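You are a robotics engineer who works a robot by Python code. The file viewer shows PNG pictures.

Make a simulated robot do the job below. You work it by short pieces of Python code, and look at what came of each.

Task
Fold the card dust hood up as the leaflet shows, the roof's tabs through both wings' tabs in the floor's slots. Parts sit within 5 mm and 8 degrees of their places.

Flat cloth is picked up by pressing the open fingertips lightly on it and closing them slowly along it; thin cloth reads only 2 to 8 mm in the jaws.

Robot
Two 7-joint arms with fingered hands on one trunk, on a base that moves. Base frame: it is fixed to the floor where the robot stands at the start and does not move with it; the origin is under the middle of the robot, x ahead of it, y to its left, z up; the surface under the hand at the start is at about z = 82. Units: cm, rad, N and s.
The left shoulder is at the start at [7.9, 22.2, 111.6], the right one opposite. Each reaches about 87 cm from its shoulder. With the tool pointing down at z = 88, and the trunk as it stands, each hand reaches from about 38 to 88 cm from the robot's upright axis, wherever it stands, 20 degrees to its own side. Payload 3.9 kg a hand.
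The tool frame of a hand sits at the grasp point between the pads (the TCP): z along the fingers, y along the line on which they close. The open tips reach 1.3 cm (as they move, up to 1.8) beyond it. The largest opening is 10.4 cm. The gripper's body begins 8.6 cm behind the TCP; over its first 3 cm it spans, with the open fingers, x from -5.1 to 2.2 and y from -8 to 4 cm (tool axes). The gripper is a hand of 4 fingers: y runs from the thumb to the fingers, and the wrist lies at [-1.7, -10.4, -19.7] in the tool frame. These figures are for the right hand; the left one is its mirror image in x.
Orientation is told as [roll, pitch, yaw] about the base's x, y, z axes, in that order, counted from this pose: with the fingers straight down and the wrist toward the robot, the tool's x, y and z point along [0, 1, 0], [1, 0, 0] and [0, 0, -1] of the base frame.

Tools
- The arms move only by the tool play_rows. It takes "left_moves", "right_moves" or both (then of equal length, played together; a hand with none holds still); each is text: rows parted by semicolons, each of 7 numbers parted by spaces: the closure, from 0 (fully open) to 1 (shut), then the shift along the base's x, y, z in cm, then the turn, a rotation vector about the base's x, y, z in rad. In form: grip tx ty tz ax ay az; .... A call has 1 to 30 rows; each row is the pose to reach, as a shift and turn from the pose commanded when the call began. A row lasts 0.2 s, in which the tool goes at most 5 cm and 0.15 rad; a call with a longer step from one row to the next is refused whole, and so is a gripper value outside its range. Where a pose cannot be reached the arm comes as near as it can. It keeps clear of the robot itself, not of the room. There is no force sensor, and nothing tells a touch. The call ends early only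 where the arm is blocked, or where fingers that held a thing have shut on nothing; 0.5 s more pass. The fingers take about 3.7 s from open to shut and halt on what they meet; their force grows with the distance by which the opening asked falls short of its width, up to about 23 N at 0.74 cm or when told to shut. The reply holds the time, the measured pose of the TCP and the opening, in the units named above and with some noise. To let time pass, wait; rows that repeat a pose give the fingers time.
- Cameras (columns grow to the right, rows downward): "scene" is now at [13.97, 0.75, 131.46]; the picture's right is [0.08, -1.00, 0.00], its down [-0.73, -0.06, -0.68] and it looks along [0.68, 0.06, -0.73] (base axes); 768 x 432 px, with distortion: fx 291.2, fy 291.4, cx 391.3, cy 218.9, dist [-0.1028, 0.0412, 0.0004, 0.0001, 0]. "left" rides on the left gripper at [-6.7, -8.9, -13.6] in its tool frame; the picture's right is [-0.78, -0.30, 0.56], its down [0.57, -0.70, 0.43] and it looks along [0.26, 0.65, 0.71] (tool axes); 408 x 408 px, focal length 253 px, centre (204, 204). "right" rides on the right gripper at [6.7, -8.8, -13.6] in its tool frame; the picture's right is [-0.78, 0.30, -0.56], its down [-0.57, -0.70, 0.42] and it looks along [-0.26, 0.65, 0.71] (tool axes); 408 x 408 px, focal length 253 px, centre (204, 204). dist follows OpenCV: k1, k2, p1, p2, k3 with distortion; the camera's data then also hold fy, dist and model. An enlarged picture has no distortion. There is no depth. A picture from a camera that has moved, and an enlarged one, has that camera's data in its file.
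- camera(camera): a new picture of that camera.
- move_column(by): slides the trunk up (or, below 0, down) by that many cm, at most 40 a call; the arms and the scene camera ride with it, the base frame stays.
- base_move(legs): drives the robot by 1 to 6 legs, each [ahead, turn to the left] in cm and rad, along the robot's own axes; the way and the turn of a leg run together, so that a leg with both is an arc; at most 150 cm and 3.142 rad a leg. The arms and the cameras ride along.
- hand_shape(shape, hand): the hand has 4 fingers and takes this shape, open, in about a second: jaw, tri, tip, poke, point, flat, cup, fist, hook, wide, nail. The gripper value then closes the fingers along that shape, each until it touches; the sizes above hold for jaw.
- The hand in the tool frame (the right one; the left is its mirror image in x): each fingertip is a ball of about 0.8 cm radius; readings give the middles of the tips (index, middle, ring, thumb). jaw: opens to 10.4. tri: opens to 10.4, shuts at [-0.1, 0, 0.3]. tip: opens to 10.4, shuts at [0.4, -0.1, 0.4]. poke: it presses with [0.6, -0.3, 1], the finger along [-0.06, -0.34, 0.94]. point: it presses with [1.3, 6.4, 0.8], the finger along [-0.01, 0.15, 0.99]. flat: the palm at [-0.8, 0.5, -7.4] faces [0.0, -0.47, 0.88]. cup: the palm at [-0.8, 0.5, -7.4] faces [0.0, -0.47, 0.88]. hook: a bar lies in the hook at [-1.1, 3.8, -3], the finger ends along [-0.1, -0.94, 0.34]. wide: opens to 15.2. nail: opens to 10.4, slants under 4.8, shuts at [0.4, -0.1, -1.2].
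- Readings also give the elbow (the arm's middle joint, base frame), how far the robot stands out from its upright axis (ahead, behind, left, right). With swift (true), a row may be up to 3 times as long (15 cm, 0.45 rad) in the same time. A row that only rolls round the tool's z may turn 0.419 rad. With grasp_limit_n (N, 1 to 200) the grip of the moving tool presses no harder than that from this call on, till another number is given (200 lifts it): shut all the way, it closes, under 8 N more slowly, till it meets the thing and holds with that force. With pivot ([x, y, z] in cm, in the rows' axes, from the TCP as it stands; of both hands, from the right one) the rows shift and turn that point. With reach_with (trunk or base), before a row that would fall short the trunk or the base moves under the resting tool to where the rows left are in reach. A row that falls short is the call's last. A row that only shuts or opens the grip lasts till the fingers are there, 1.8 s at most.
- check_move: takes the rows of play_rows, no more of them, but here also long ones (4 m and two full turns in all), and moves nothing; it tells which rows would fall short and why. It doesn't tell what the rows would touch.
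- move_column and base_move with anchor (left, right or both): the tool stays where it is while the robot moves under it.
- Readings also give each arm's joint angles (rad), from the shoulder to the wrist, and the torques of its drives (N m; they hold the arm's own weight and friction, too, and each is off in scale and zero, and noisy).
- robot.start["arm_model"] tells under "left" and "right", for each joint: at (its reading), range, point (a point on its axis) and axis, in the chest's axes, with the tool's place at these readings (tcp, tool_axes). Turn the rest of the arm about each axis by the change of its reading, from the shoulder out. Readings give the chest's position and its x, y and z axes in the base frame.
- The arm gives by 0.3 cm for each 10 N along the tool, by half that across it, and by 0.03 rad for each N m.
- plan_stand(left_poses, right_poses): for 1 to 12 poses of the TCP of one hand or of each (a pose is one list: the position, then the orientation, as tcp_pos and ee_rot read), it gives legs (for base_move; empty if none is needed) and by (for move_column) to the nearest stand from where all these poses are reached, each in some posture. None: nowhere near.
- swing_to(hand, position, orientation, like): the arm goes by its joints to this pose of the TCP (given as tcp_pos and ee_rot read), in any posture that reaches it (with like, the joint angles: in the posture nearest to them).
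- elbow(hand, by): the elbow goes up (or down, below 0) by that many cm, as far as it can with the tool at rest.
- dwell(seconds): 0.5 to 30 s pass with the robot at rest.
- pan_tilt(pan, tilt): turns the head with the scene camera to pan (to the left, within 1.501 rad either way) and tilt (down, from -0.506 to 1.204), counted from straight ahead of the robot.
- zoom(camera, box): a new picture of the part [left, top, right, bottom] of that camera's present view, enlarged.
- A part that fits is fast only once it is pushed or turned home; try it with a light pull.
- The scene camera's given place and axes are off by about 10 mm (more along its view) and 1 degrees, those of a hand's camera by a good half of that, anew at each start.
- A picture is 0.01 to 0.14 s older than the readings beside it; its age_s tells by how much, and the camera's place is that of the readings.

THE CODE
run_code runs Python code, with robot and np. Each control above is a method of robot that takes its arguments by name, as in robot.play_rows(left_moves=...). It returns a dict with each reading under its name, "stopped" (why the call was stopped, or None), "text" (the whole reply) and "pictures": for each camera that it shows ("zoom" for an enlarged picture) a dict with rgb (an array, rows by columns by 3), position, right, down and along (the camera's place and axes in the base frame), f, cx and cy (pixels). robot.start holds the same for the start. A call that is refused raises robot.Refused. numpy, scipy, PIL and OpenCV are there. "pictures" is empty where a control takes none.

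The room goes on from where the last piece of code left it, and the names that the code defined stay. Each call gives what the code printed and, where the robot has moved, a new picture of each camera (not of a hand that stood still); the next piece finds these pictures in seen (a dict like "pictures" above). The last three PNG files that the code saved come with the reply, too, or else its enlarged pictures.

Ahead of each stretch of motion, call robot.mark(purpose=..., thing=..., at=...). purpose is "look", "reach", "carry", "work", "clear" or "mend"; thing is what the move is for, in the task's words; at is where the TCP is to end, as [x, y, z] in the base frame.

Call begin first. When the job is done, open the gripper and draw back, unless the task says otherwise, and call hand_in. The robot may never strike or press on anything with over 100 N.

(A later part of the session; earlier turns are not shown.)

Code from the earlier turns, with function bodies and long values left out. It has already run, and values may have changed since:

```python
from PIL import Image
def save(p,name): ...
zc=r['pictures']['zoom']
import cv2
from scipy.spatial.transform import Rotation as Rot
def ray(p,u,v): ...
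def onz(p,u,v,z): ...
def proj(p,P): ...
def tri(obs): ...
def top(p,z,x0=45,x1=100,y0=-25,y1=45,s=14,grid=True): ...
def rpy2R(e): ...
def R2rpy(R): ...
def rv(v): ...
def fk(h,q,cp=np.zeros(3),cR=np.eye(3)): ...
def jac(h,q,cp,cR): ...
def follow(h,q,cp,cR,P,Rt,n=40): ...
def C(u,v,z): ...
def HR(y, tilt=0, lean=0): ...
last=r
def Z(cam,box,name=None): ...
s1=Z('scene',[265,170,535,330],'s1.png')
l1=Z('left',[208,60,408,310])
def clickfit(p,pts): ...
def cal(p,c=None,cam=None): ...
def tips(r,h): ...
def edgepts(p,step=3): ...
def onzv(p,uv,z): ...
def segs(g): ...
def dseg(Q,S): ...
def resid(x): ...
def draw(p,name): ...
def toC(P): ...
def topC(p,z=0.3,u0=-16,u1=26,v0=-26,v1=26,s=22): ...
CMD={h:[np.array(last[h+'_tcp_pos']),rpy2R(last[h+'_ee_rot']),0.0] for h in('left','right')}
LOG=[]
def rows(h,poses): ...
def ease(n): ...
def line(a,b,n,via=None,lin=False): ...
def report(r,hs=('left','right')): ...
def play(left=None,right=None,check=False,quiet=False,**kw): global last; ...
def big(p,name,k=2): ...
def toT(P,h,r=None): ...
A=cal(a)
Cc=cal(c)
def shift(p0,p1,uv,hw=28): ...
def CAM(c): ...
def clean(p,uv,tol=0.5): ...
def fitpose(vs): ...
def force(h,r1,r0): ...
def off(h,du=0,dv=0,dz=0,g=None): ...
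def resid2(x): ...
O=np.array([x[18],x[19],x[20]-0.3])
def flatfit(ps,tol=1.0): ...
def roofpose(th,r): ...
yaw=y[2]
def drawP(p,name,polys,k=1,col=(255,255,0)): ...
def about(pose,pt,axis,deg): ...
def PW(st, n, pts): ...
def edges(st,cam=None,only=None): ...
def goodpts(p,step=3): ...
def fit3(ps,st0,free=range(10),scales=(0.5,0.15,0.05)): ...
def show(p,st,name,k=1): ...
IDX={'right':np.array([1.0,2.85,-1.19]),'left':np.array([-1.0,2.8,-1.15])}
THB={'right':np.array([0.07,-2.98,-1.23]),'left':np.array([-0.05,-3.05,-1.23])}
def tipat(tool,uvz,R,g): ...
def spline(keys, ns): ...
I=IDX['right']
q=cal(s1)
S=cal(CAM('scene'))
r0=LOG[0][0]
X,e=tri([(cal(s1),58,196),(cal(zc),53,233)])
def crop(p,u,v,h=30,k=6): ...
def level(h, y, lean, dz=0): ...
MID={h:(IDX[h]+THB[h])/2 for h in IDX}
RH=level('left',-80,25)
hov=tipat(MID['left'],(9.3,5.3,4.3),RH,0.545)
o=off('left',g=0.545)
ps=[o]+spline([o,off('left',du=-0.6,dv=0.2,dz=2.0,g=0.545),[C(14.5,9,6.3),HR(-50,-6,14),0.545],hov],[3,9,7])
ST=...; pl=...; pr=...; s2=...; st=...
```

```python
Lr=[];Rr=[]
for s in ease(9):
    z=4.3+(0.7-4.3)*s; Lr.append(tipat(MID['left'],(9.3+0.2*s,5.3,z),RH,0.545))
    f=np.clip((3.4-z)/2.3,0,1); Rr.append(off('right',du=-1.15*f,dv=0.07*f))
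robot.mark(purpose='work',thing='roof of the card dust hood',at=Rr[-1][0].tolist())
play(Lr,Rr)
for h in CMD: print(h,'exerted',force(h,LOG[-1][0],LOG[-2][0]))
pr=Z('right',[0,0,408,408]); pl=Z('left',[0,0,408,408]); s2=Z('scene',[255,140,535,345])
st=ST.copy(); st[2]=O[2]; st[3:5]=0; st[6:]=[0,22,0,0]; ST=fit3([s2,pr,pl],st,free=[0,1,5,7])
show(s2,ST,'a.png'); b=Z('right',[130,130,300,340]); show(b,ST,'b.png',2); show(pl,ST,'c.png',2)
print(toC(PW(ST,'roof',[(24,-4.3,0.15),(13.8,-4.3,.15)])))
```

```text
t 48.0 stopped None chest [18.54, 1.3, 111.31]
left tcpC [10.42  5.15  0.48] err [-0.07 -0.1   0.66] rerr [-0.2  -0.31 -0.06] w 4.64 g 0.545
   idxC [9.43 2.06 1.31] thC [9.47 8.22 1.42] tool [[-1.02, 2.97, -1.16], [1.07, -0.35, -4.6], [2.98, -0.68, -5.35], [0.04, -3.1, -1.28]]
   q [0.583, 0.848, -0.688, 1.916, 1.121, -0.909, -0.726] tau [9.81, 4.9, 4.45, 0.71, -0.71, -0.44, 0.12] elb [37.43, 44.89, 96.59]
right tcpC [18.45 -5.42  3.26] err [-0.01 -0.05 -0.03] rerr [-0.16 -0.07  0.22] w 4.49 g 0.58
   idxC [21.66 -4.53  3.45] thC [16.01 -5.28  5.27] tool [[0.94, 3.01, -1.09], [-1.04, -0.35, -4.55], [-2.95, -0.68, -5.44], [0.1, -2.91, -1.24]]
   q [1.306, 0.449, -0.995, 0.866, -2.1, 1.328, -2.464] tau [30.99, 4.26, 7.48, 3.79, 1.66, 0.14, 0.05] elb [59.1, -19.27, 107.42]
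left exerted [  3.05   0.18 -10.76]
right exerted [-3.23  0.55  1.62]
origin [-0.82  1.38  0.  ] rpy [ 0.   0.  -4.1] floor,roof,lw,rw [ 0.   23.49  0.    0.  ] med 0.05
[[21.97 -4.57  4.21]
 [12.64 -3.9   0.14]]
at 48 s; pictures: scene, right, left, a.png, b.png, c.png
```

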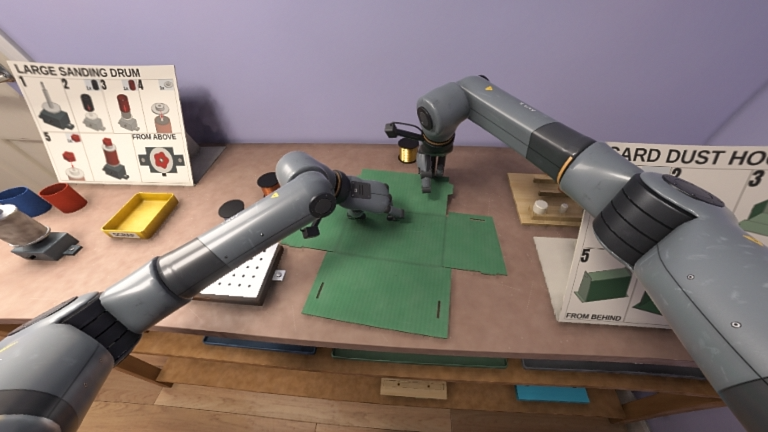

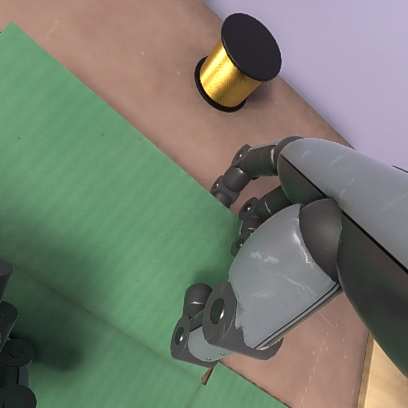

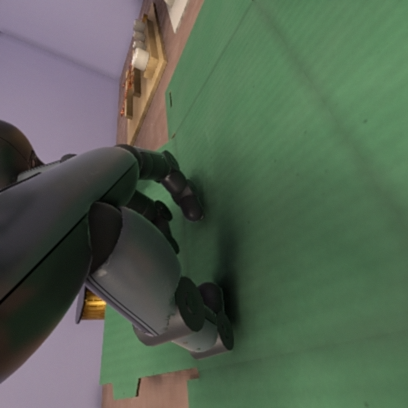

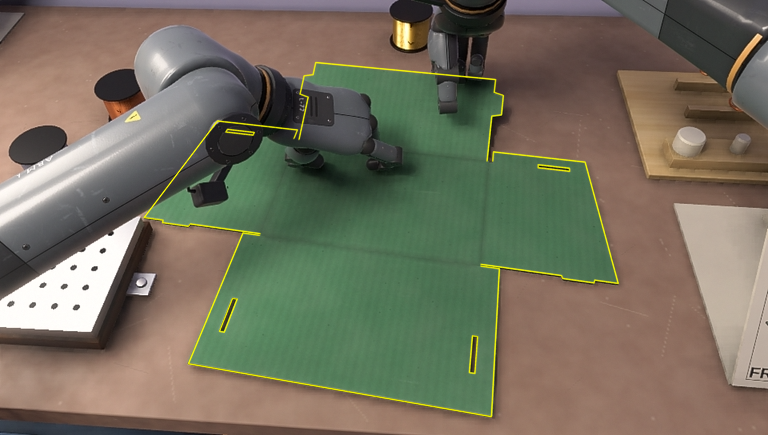

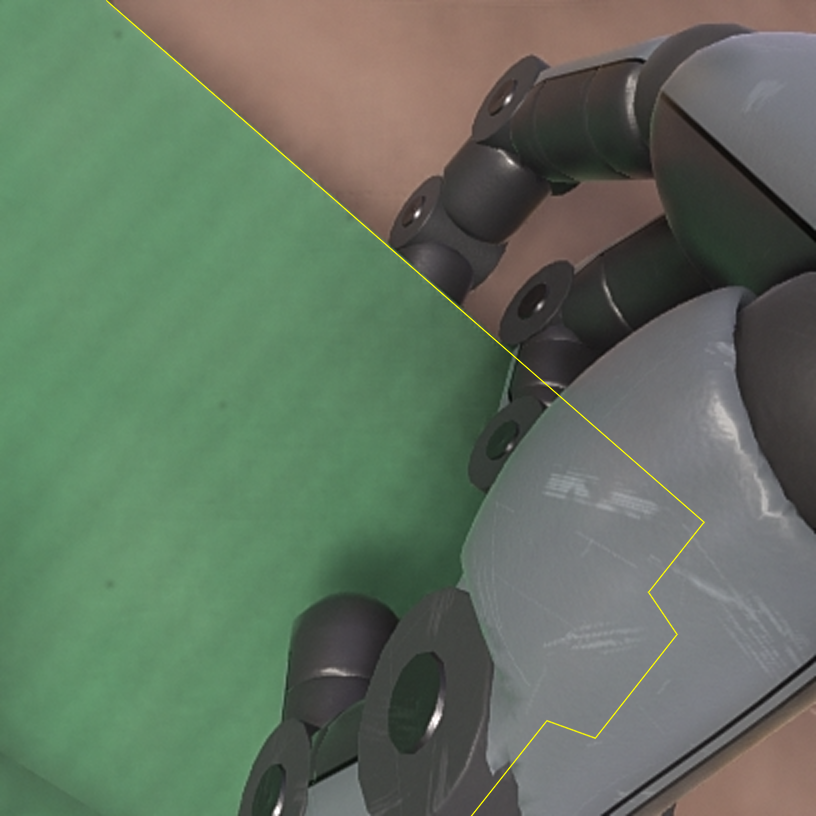

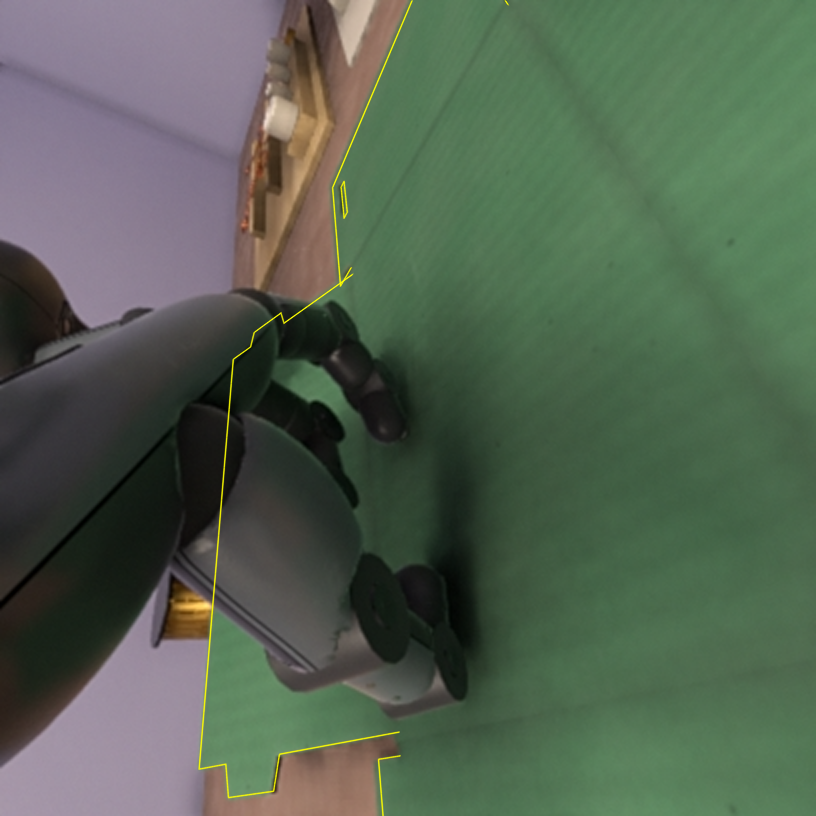

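```python
def reframe():
    global yaw
    O[:2]=ST[:2]; yaw=np.radians(ST[5])
reframe()
B=toC(CMD['right'][0]+CMD['right'][1]@I); d0=np.hypot(B[0]-13.82,B[2]-.16); a0=np.degrees(np.arctan2(B[2]-.16,B[0]-13.82)); print(B,d0,a0)
Ra=CMD['right'][1]; w=Rot.from_matrix(HR(0,5)@Ra.T).as_rotvec()
ps=[]
for s in ease(13):
    a_=np.radians(a0+(70.5-a0)*s); d=d0+(9.55-d0)*s
    ps.append(tipat(I,(13.82+d*np.cos(a_),B[1],.16+d*np.sin(a_)),rv(w*s*s)@Ra,0.58))
robot.mark(purpose='work',thing='roof of the card dust hood',at=ps[-1][0].tolist())
play(right=ps,quiet=True); report(last)
def look(st,free=range(10),box=[255,120,535,345]):
    global pr,pl,s2,ST
    pr=Z('right',[0,0,408,408]); pl=Z('left',[0,0,408,408]); s2=Z('scene',box)
    ST=fit3([s2,pr,pl],st,free=free); show(s2,ST,'a.png'); show(pr,ST,'b.png',2); show(pl,ST,'c.png',2)
st=ST.copy(); st[7]=76; look(st,[0,1,2,5,7])
print(force('right',LOG[-1][0],[r for r,_ in LOG if r['time_s']==25.7][0]))
```

```text
[22.73 -4.19  3.62] 9.557559478644771 21.224125042801756
t 51.1 stopped None chest [18.5, 1.27, 111.31]
left tcpC [10.91  4.58  0.72] err [-0.1  -0.08  0.9 ] rerr [ 0.25 -0.21 -0.18] w 4.76 g 0.545
   idxC [10.13  1.43  1.53] thC [9.66 7.64 1.66] tool [[-1.02, 2.97, -1.16], [1.07, -0.35, -4.6], [2.98, -0.68, -5.35], [-0.03, -3.18, -1.3]]
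   q [0.585, 0.846, -0.689, 1.916, 1.115, -0.911, -0.723] tau [8.5, 5.5, 4.2, 0.49, -0.42, -0.54, 0.1] elb [37.43, 44.89, 96.59]
right tcpC [13.82 -5.28  8.34] err [-0.24 -0.09  0.11] rerr [ 0.06 -0.07 -0.17] w 4.33 g 0.58
   idxC [16.68 -4.34  9.35] thC [11.03 -5.17  9.82] tool [[0.95, 2.76, -1.25], [-1.04, -0.35, -4.55], [-2.95, -0.68, -5.44], [0.1, -2.91, -1.24]]
   q [1.295, 0.672, -1.037, 1.429, -2.217, 1.428, -2.066] tau [25.67, 3.12, 8.91, 2.83, 1.43, 0.08, 0.04] elb [58.58, -25.41, 109.19]
origin [ 0.05 -0.01 -0.04] rpy [ 0.    0.   -0.17] floor,roof,lw,rw [ 0.   74.45  0.    0.  ] med 0.039
[-3.27  1.11 -0.37]
at 51 s; pictures: scene, right, a.png, b.png, c.png
```

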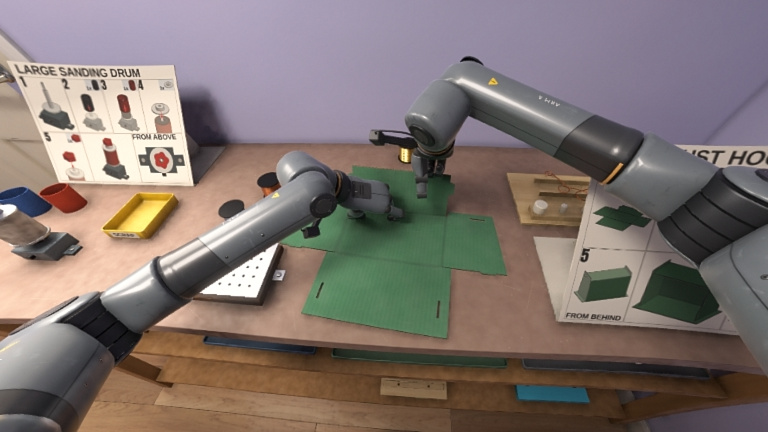

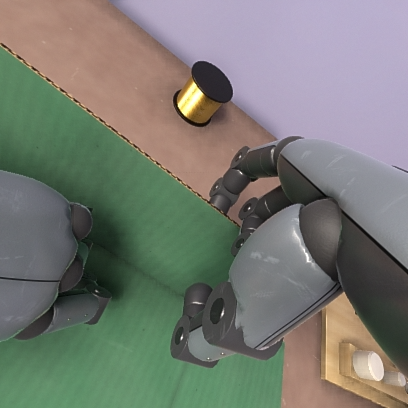

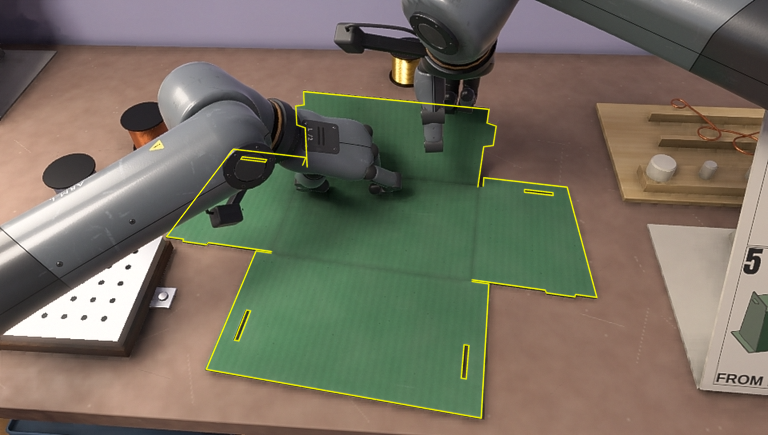

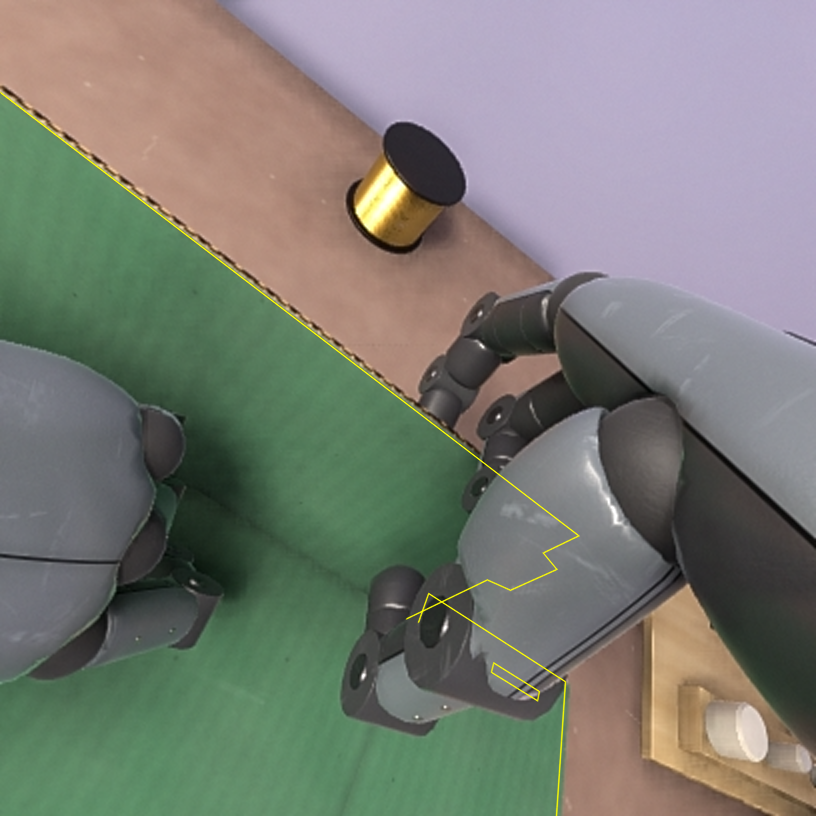

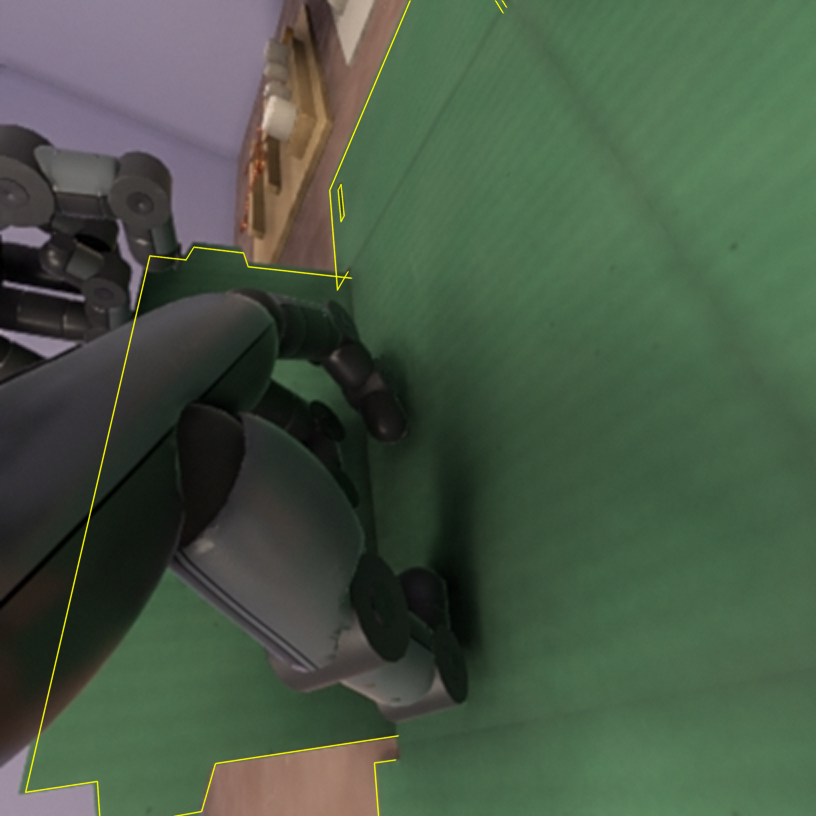

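```python
sa=Z('scene',[340,150,520,280]); sb=Z('scene',[275,215,460,345]); la=Z('left',[50,60,220,180]); lb=Z('left',[0,300,220,408]); ra=Z('right',[0,30,250,240]); rb=Z('right',[230,320,330,408])
for ps_ in([sa,sb],[sa,sb,la,lb],[sa,sb,ra,rb],[sa,sb,la,lb,ra,rb]): st=fit3(ps_,ST); print(toC(PW(st,'roof',[(24,-4.3,0.15),(13.8,-4.3,.15)])))
show(la,st,'a.png',2); show(lb,st,'b.png',2); big(Z('right',[30,180,150,340]),'c.png')
print(proj(cal(la),tips(last,'right'))*2)
```

```text
origin [-0.1  -0.02  0.06] rpy [ 0.11  0.05 -0.04] floor,roof,lw,rw [ 0.97 74.5   0.31  0.11] med 0.009
[[16.46 -4.35 10.01]
 [13.73 -4.33  0.18]]
origin [-0.11 -0.02  0.11] rpy [-0.08  0.14 -0.09] floor,roof,lw,rw [ 0.86 74.74  0.42 -0.4 ] med 0.012
[[16.41 -4.33 10.05]
 [13.7  -4.34  0.22]]
origin [-0.17 -0.03  0.1 ] rpy [-0.43  0.21 -0.25] floor,roof,lw,rw [ 1.36 73.29  1.29  0.29] med 0.015
[[16.6  -4.33  9.98]
 [13.63 -4.39  0.22]]
origin [-0.12 -0.02  0.1 ] rpy [-0.09  0.13 -0.1 ] floor,roof,lw,rw [ 0.94 73.8   0.53 -0.25] med 0.016
[[16.57 -4.33 10.  ]
 [13.7  -4.35  0.21]]
[[  97.91  698.56]
 [-101.71  447.75]
 [-137.89  342.25]
 [ 124.75  426.12]]
at 51 s; pictures: a.png, b.png, c.png
```

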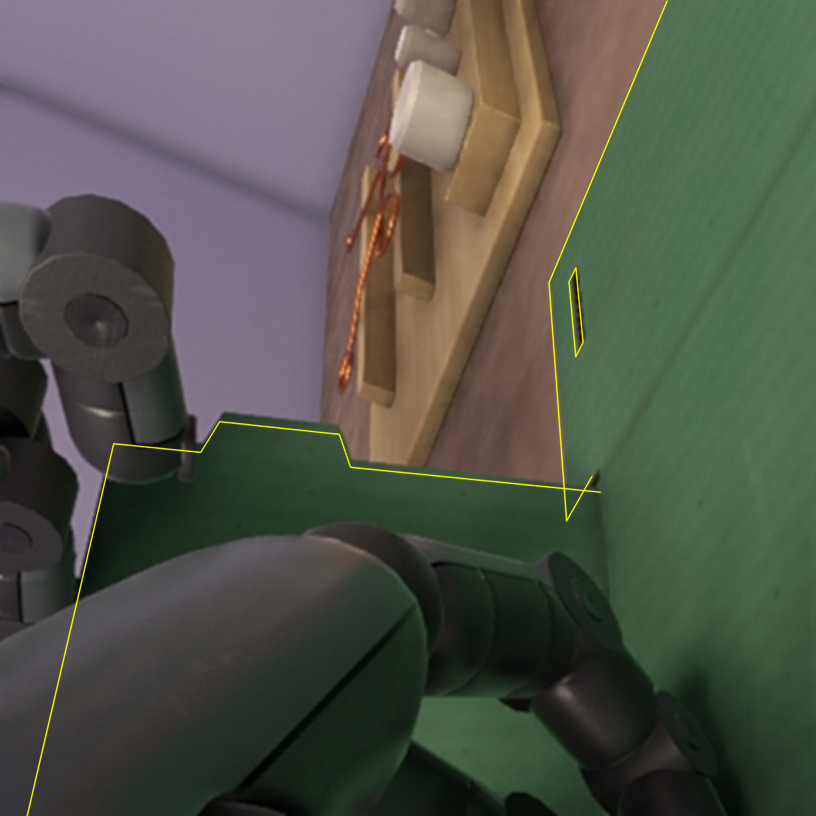

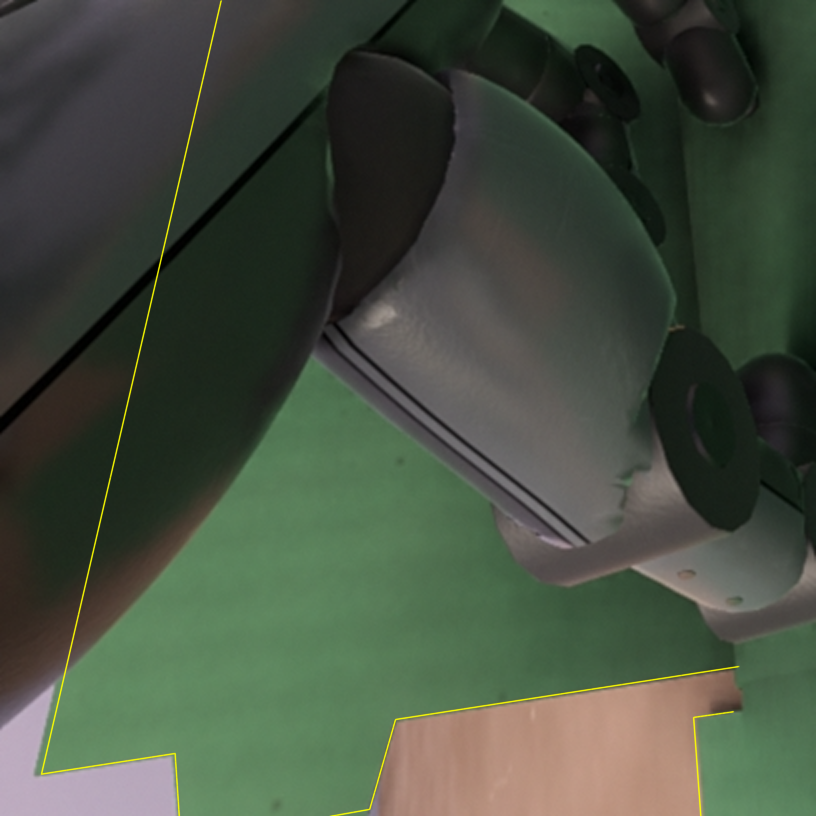

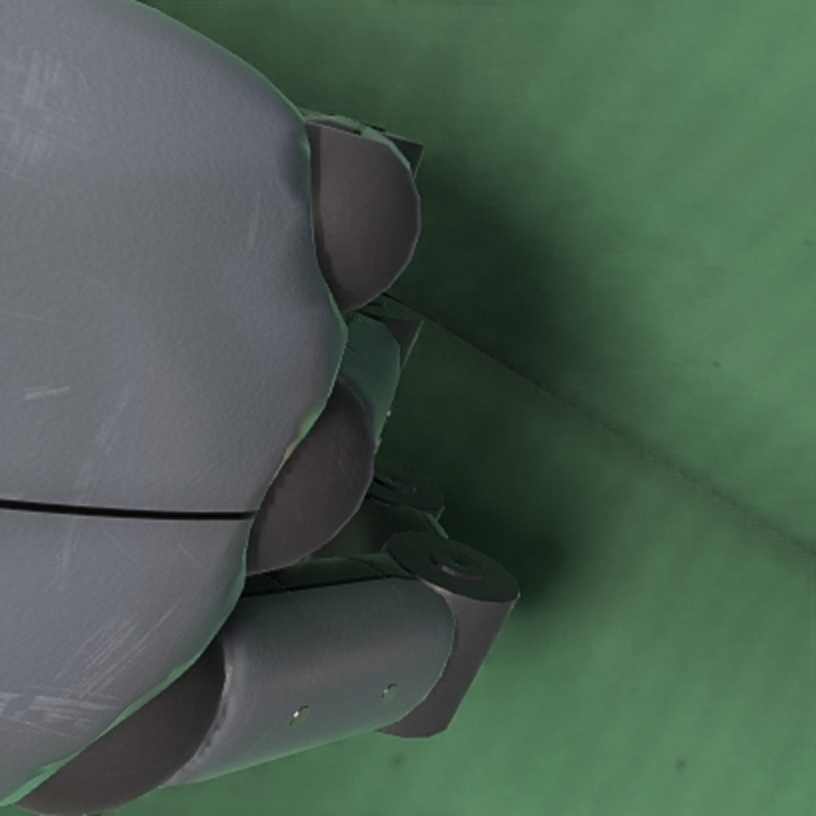

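```python
ST=st.copy(); ST[2]=O[2]+0.05; ST[3:5]=0; ST[[6,8,9]]=0; reframe()
def Ig(g): return np.array([1.0-0.6*(g-0.58),2.85-5.0*(g-0.58),-1.19])
def rpose(ang,v,g,d=9.6,tilt=5):
    a_=np.radians(ang); return tipat(Ig(g),(13.82+d*np.cos(a_),v,.2+d*np.sin(a_)),HR(0,tilt),g)
Rr=spline([CMD['right'],rpose(62,-4.25,0.62,9.6),rpose(52,-4.2,0.68,9.65),rpose(50,-2.0,0.8,9.7)],[3,3,6])
RH=level('left',-85,25)
Lr=[CMD['left']]*3+spline([CMD['left'],tipat(MID['left'],(9.6,4.9,2.3),RH,0.545),tipat(MID['left'],(6.3,6.8,2.3),RH,0.545),tipat(MID['left'],(6.0,7.0,0.6),RH,0.545)],[4,4,4])
robot.mark(purpose='reach',thing='back of the card dust hood',at=Lr[-1][0].tolist())
play(Lr,Rr)
st=ST.copy(); st[7]=60; look(st,[0,1,5,7])
```

```text
t 55.3 stopped None chest [18.48, 1.21, 111.34]
left tcpC [7.01 6.98 0.63] err [0.02 0.13 0.91] rerr [ 0.05 -0.37  0.09] w 4.71 g 0.545
   idxC [5.75 3.99 1.44] thC [ 6.24 10.2   1.56] tool [[-1.02, 2.97, -1.16], [1.07, -0.35, -4.6], [2.98, -0.68, -5.35], [-0.03, -3.18, -1.3]]
   q [0.501, 0.97, -0.611, 2.007, 1.351, -0.929, -0.963] tau [6.77, 5.67, 3.0, 1.14, -0.02, -0.88, 0.15] elb [34.11, 47.66, 97.93]
right tcpC [18.16 -2.84  6.66] err [-0.05  0.03  0.06] rerr [ 0.23 -0.01  0.25] w 2.21 g 0.8
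   idxC [19.9  -1.97  7.71] thC [16.39 -2.75  8.11] tool [[0.86, 1.64, -1.2], [-1.04, -0.35, -4.55], [-2.95, -0.68, -5.44], [0.1, -1.89, -1.29]]
   q [1.323, 0.527, -1.037, 1.164, -2.246, 1.344, -2.166] tau [28.25, 4.25, 8.61, 2.55, 0.43, -0.13, 0.08] elb [58.92, -21.4, 108.43]
origin [-1.71  2.98  0.05] rpy [ 0.    0.   -3.24] floor,roof,lw,rw [ 0.   35.44  0.    0.  ] med 0.034
at 55 s; pictures: scene, right, left, a.png, b.png, c.png
```

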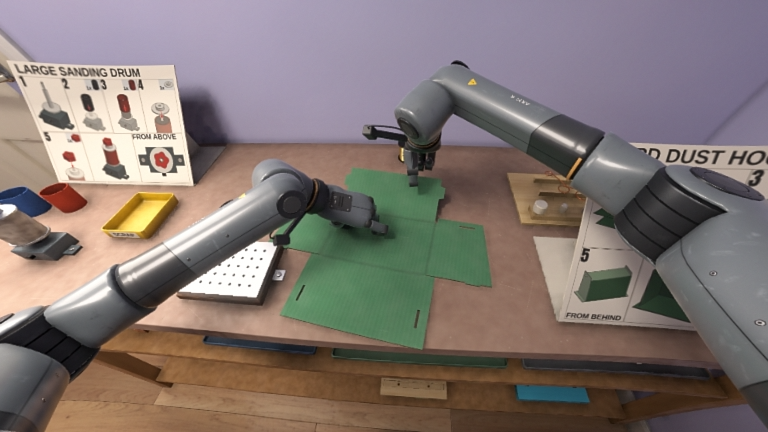

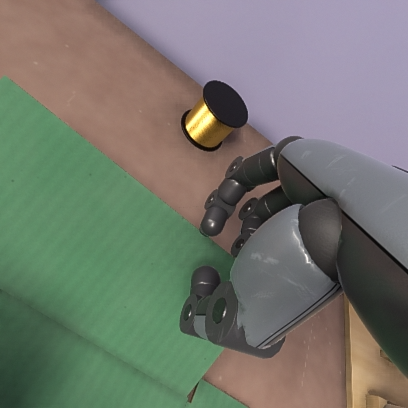

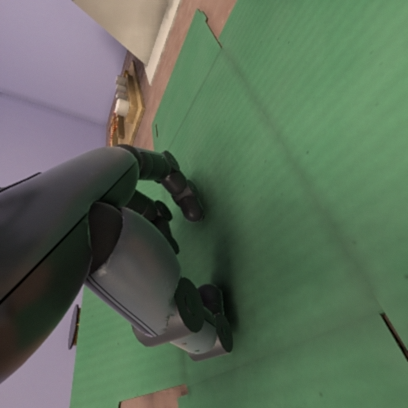

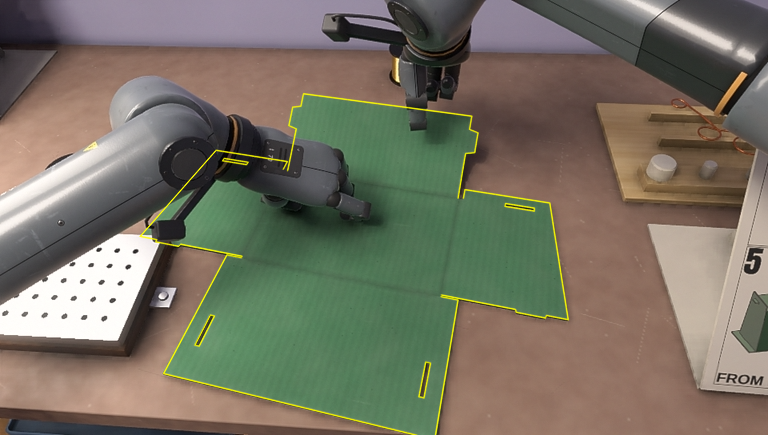

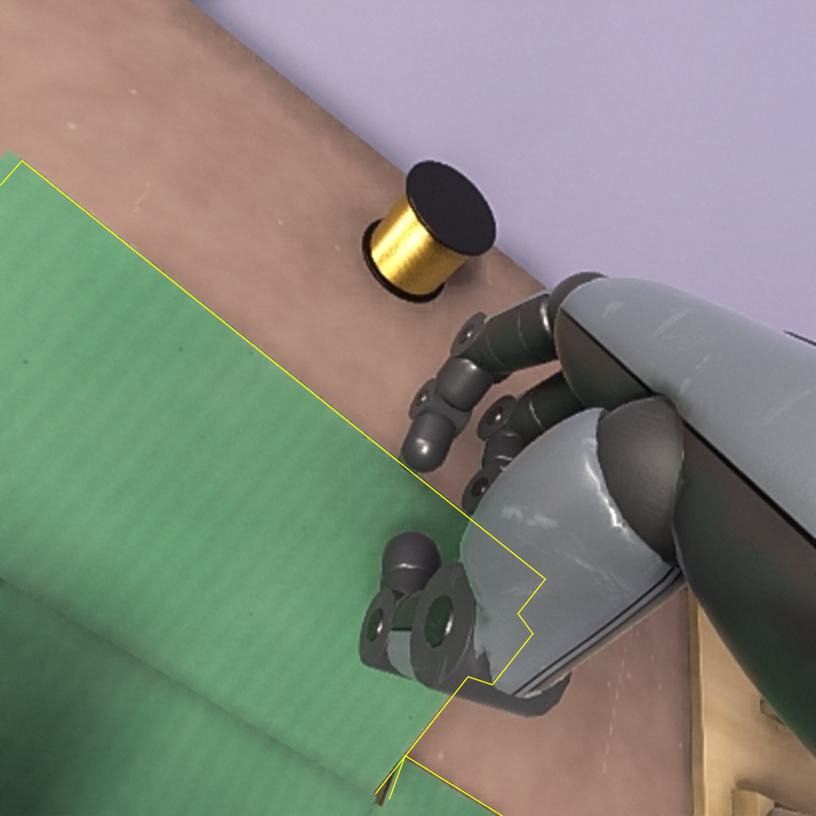

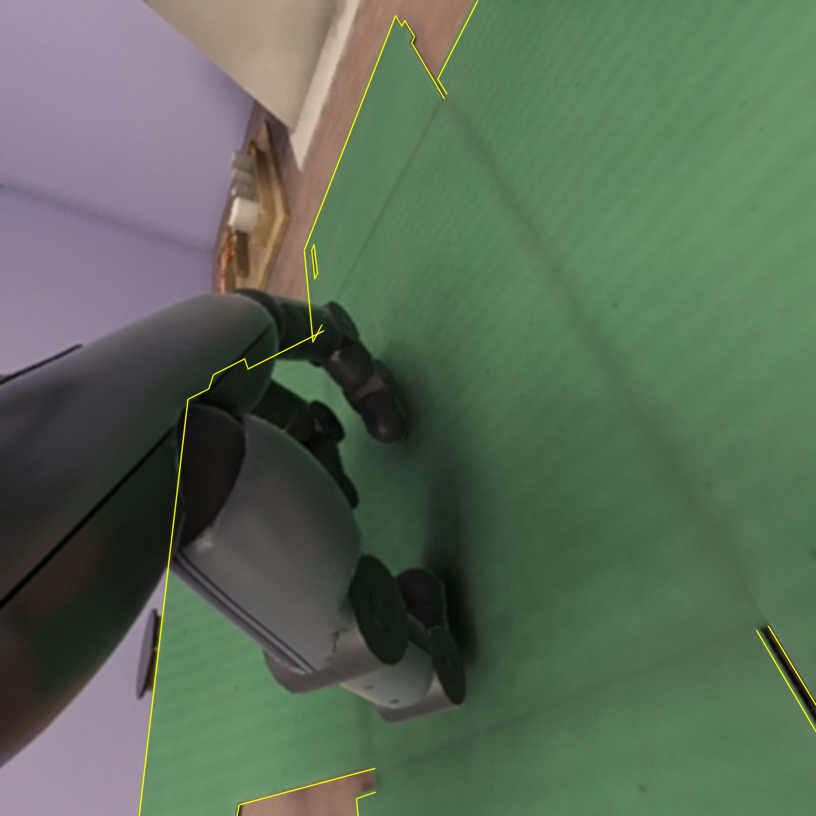

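```python
sa=Z('scene',[340,150,520,300]); sb=Z('scene',[260,215,450,355]); 
st=fit3([sa,sb,pl,pr],ST); ST[[0,1,5,7]]=st[[0,1,5,7]]; 
jig=C(0,0,0)*0+tri([(cal(s1),58,196),(cal(zc),53,233)])[0]; reframe(); print('jig',toC(jig)); report(last)
a=Z('scene',[240,215,330,290]); show(a,st,'a.png'); print(proj(cal(a),jig))
```

```text
origin [-1.77  2.97  0.07] rpy [ 0.24 -0.03 -3.09] floor,roof,lw,rw [ 0.61 34.11 -0.92  0.12] med 0.018
jig [-0.45 19.71  2.24]
t 55.3 stopped None chest [18.48, 1.21, 111.34]
left tcpC [8.55 4.48 0.63] err [0.02 0.13 0.91] rerr [ 0.05 -0.37  0.09] w 4.71 g 0.545
   idxC [7.46 1.42 1.44] thC [7.61 7.65 1.56] tool [[-1.02, 2.97, -1.16], [1.07, -0.35, -4.6], [2.98, -0.68, -5.35], [-0.03, -3.18, -1.3]]
   q [0.501, 0.97, -0.611, 2.007, 1.351, -0.929, -0.963] tau [6.77, 5.67, 3.0, 1.14, -0.02, -0.88, 0.15] elb [34.11, 47.66, 97.93]
right tcpC [20.22 -4.72  6.66] err [-0.05  0.03  0.06] rerr [ 0.23 -0.01  0.25] w 2.21 g 0.8
   idxC [21.9  -3.76  7.71] thC [18.45 -4.73  8.11] tool [[0.86, 1.64, -1.2], [-1.04, -0.35, -4.55], [-2.95, -0.68, -5.44], [0.1, -1.89, -1.29]]
   q [1.323, 0.527, -1.037, 1.164, -2.246, 1.344, -2.166] tau [28.25, 4.25, 8.61, 2.55, 0.43, -0.13, 0.08] elb [58.92, -21.4, 108.43]
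[[351.94 157.52]]
at 55 s; pictures: a.png
```

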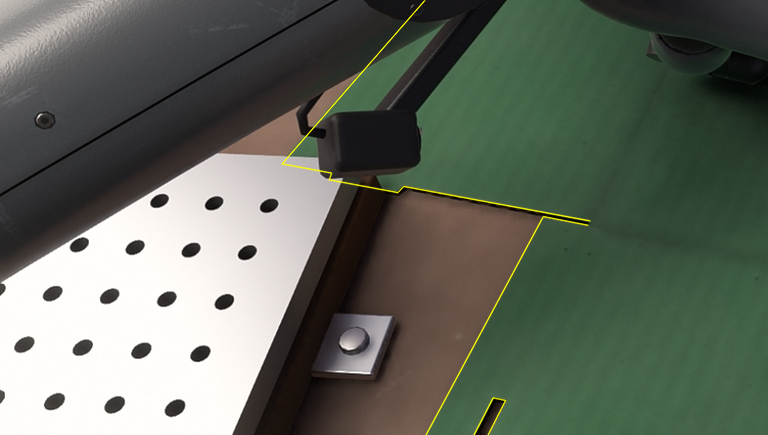

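```python
RH=level('left',-88,25)
Lr=spline([CMD['left'],tipat(MID['left'],(7.3,4.6,2.3),CMD['left'][1],0.545),tipat(MID['left'],(3.2,6.9,2.3),RH,0.545),tipat(MID['left'],(3.0,7.0,0.5),RH,0.545)],[3,4,4])
g=0.68
Rr=spline([CMD['right'],tipat(Ig(g),(23.6,-2.4,6.9),HR(0,9),g),tipat(Ig(g),(23.45,-2.2,5.2),HR(0,10),g),tipat(Ig(g),(22.4,-2.2,4.7),HR(0,10),g)],[6,4,4])
robot.mark(purpose='mend',thing='roof of the card dust hood',at=Rr[-1][0].tolist())
play(Lr,Rr)
look(ST,[0,1,5,7],box=[245,120,535,355])
```

```text
t 58.6 stopped None chest [18.46, 1.2, 111.35]
left tcpC [3.99 6.86 0.64] err [0.02 0.05 1.02] rerr [ 0.01 -0.49  0.05] w 4.69 g 0.545
   idxC [2.58 3.93 1.45] thC [ 3.4  10.11  1.57] tool [[-1.02, 2.97, -1.16], [1.07, -0.35, -4.6], [2.98, -0.68, -5.35], [-0.03, -3.18, -1.3]]
   q [0.37, 1.096, -0.501, 2.108, 1.531, -0.949, -1.148] tau [4.47, 5.75, 1.89, 0.21, -0.18, -1.11, 0.05] elb [30.28, 49.9, 99.09]
right tcpC [19.97 -3.11  4.12] err [0.1  0.03 0.18] rerr [-0.12 -0.2   0.17] w 3.28 g 0.68
   idxC [22.57 -2.17  4.83] thC [17.73 -3.16  5.82] tool [[0.93, 2.44, -1.15], [-1.04, -0.35, -4.55], [-2.95, -0.68, -5.44], [-0.05, -2.5, -1.3]]
   q [1.333, 0.421, -1.047, 1.002, -2.222, 1.354, -2.168] tau [27.58, 4.4, 6.75, 3.05, 0.93, 0.17, 0.1] elb [58.95, -18.42, 107.77]
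origin [-0.03  0.02  0.05] rpy [ 0.    0.   -0.02] floor,roof,lw,rw [ 0.   31.56  0.    0.  ] med 0.067
at 59 s; pictures: scene, right, left, a.png, b.png, c.png
```

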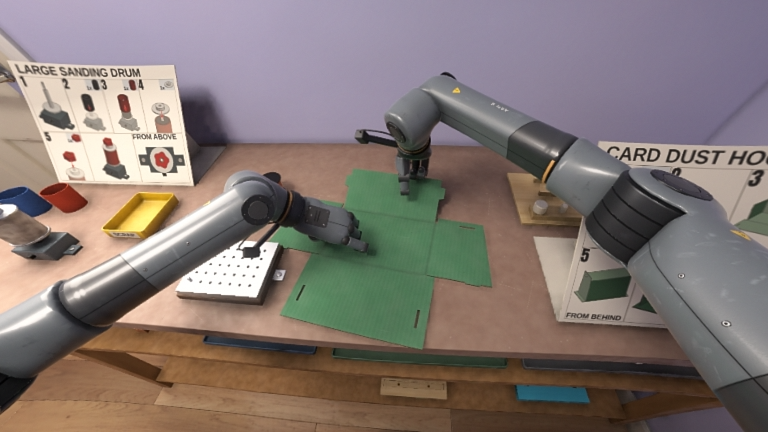

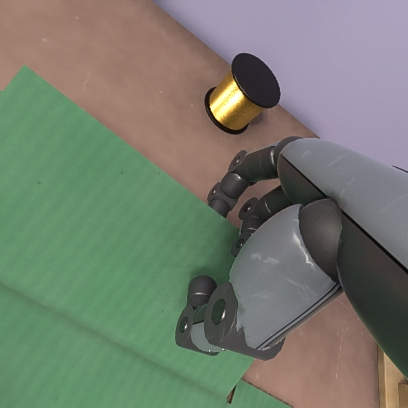

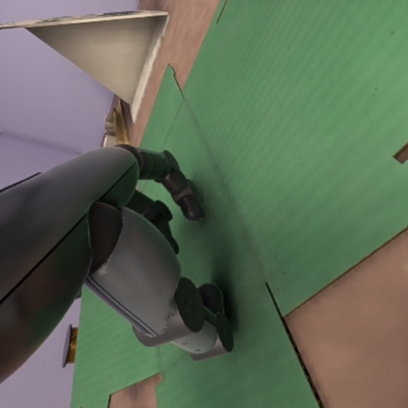

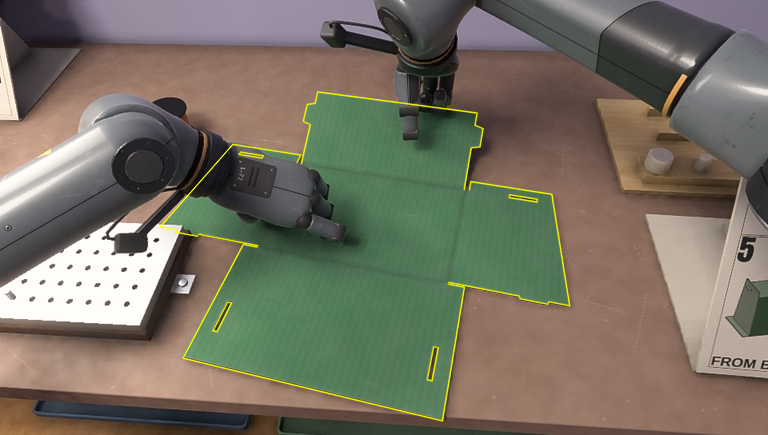

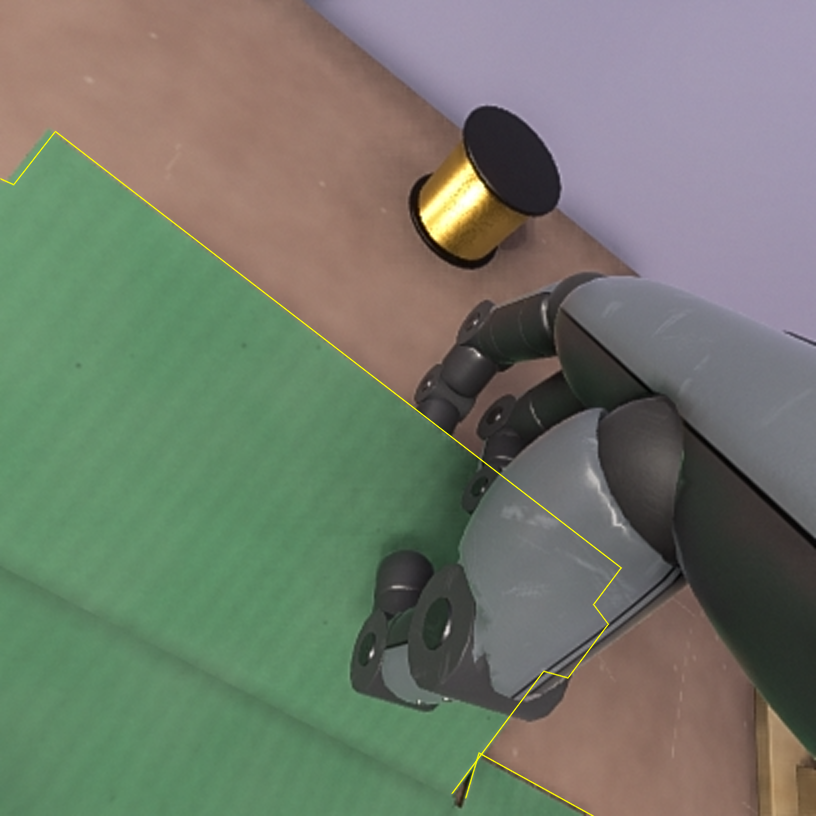

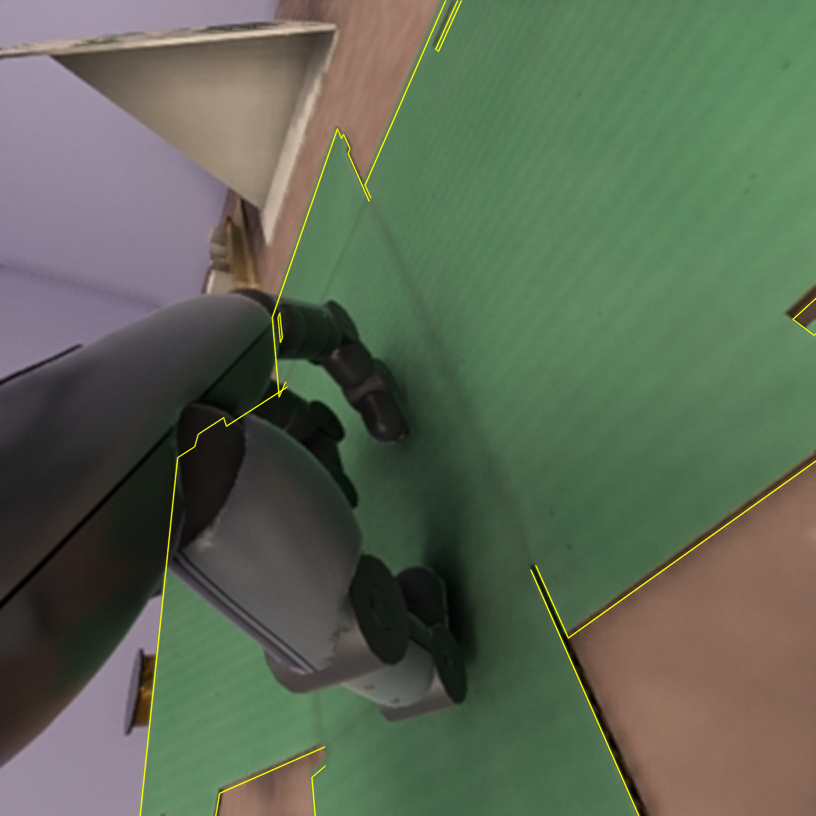

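```python
ps=[]
for s in ease(18):
    an=27.7+(108-27.7)*s; d=np.interp(an,[27.7,33,50,90,125],[9.69,9.55,9.45,9.4,9.6]); ps.append(rpose(an,-2.2,g,d,np.interp(an,[28,50,110],[10,10,0])))
robot.mark(purpose='work',thing='roof of the card dust hood',at=ps[-1][0].tolist())
play(right=ps,quiet=True); report(last)
st=ST.copy(); st[7]=112; look(st,[0,1,5,7],box=[245,120,535,355])
```

```text
t 62.7 stopped None chest [18.47, 1.22, 111.37]
left tcpC [4.   6.89 0.63] err [0.03 0.08 1.01] rerr [-0.05 -0.37 -0.3 ] w 4.73 g 0.545
   idxC [2.55 3.87 1.53] thC [ 3.43 10.14  1.56] tool [[-1.01, 3.08, -1.24], [1.07, -0.35, -4.6], [2.98, -0.68, -5.35], [-0.03, -3.18, -1.3]]
   q [0.37, 1.094, -0.499, 2.105, 1.536, -0.953, -1.157] tau [5.4, 5.95, 1.33, 1.25, -0.09, -0.77, 0.22] elb [30.23, 49.75, 99.49]
right tcpC [ 8.64 -3.13  8.19] err [0.11 0.01 0.13] rerr [0.12 0.24 0.2 ] w 3.32 g 0.68
   idxC [11.08 -2.16  9.39] thC [ 6.15 -3.19  9.51] tool [[0.96, 2.43, -1.22], [-1.14, -0.35, -4.62], [-2.95, -0.68, -5.44], [-0.05, -2.5, -1.3]]
   q [1.319, 0.6, -1.089, 1.646, -2.327, 1.583, -1.765] tau [23.6, 3.37, 8.71, 2.73, 0.79, 0.23, 0.06] elb [58.78, -23.1, 108.97]
origin [ 0.05 -0.02  0.05] rpy [ 0.    0.   -0.18] floor,roof,lw,rw [  0.   112.67   0.     0.  ] med 0.054
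at 63 s; pictures: scene, right, a.png, b.png, c.png
```

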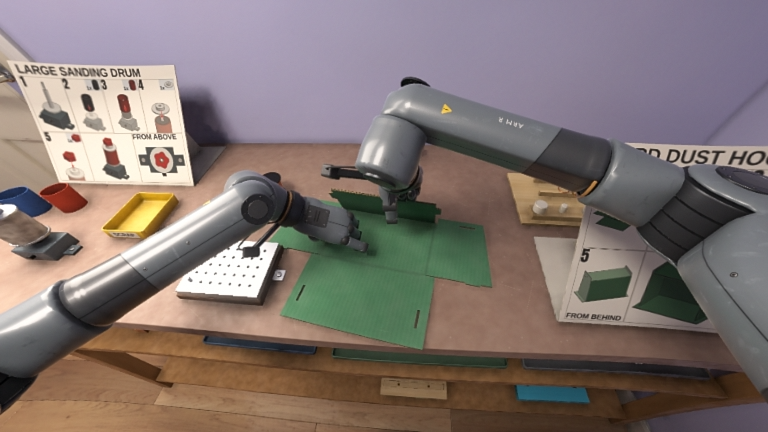

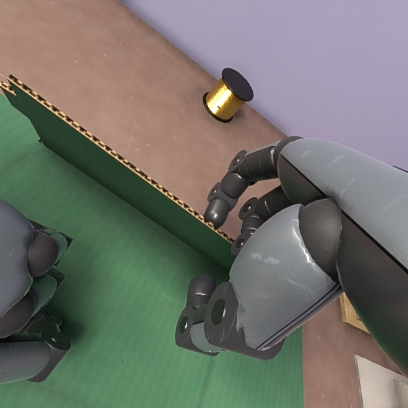

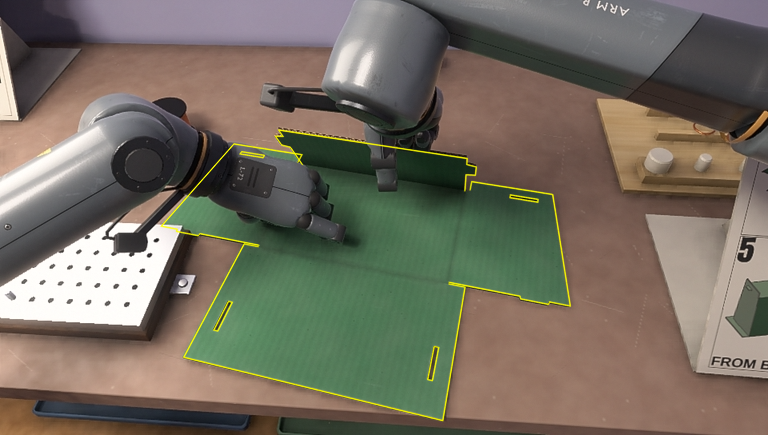

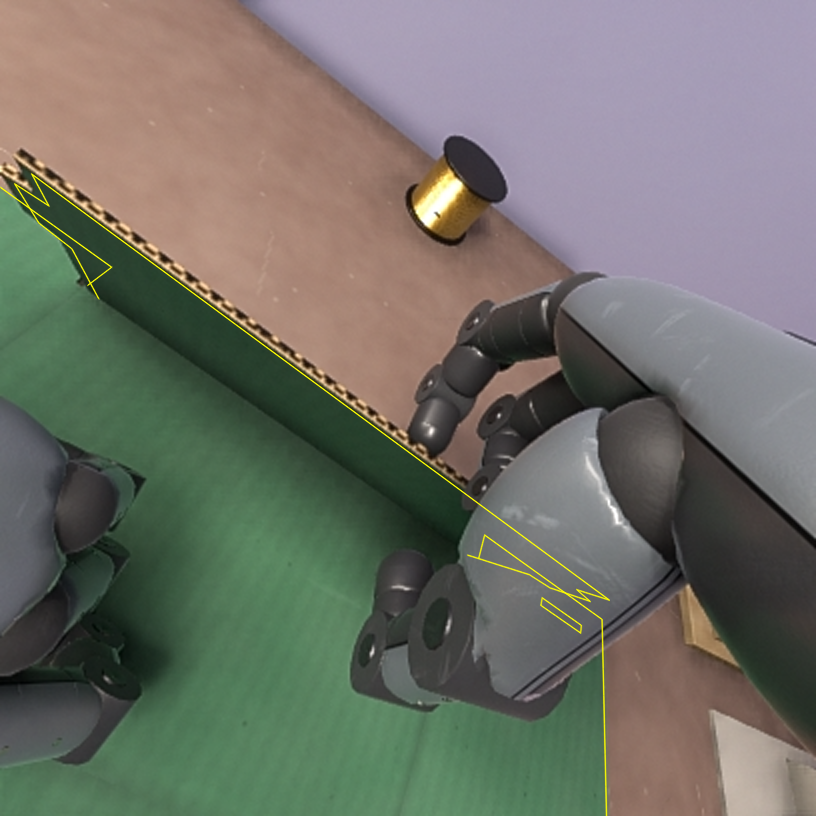

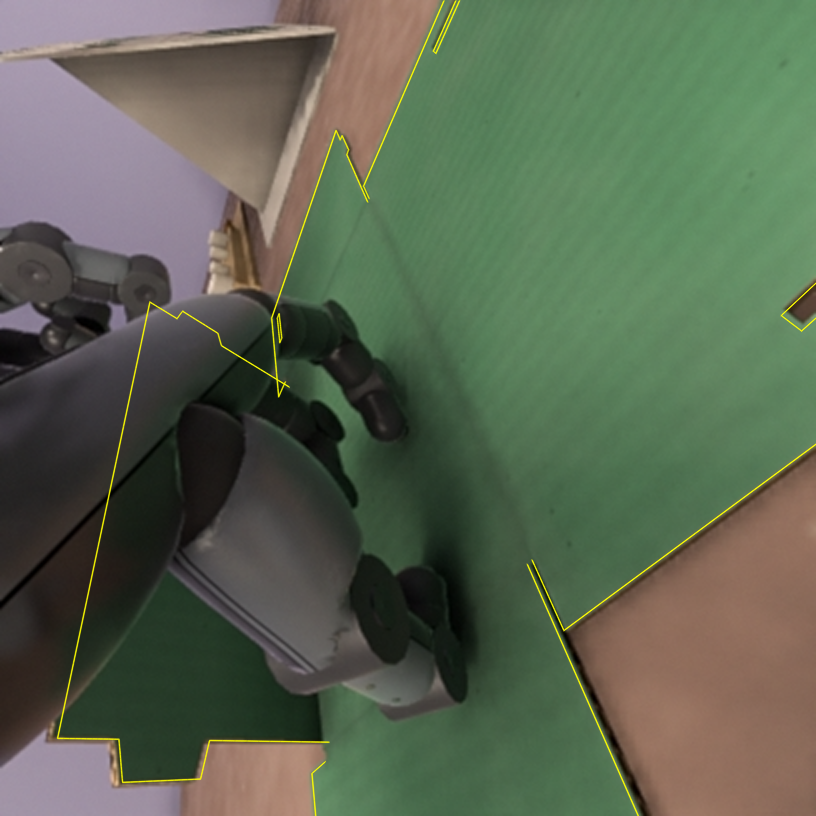

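```python
dd=lambda an: np.interp(an,[50,90,125],[9.45,9.4,9.6])
ps=[rpose(an,-2.2,g,dd(an),0) for an in 108+(126-108)*ease(6)]+[rpose(an,-2.2,g,dd(an),0) for an in 126+(83-126)*ease(10)]
robot.mark(purpose='work',thing='roof of the card dust hood',at=ps[-1][0].tolist())
play(right=ps,quiet=True); report(last)
st=ST.copy(); st[7]=89; look(st,[0,1,5,7],box=[245,120,535,355]); big(Z('right',[170,170,270,270]),'c.png')
```

```text
t 67.2 stopped None chest [18.44, 1.2, 111.35]
left tcpC [4.   6.85 0.68] err [0.03 0.04 1.06] rerr [ 0.18 -0.49 -0.18] w 4.78 g 0.545
   idxC [2.55 3.82 1.57] thC [ 3.3  10.11  1.58] tool [[-1.01, 3.08, -1.24], [1.07, -0.35, -4.6], [2.98, -0.68, -5.35], [-0.16, -3.19, -1.32]]
   q [0.372, 1.094, -0.501, 2.107, 1.532, -0.953, -1.154] tau [4.26, 5.67, 1.95, 0.2, -0.05, -0.91, 0.23] elb [30.33, 49.69, 99.19]
right tcpC [12.52 -3.13  8.48] err [-0.09  0.01  0.13] rerr [0.4  0.1  0.15] w 3.24 g 0.68
   idxC [14.88 -2.31  9.63] thC [10.03 -3.2   9.78] tool [[0.82, 2.36, -1.15], [-1.14, -0.35, -4.62], [-2.95, -0.68, -5.44], [-0.05, -2.5, -1.3]]
   q [1.335, 0.585, -1.08, 1.52, -2.328, 1.515, -1.85] tau [24.35, 3.38, 7.77, 1.94, 0.28, 0.11, 0.05] elb [58.96, -22.84, 109.45]
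origin [ 0.06 -0.01  0.05] rpy [ 0.   0.  -0.2] floor,roof,lw,rw [ 0.  87.8  0.   0. ] med 0.048
at 67 s; pictures: scene, right, a.png, b.png, c.png
```

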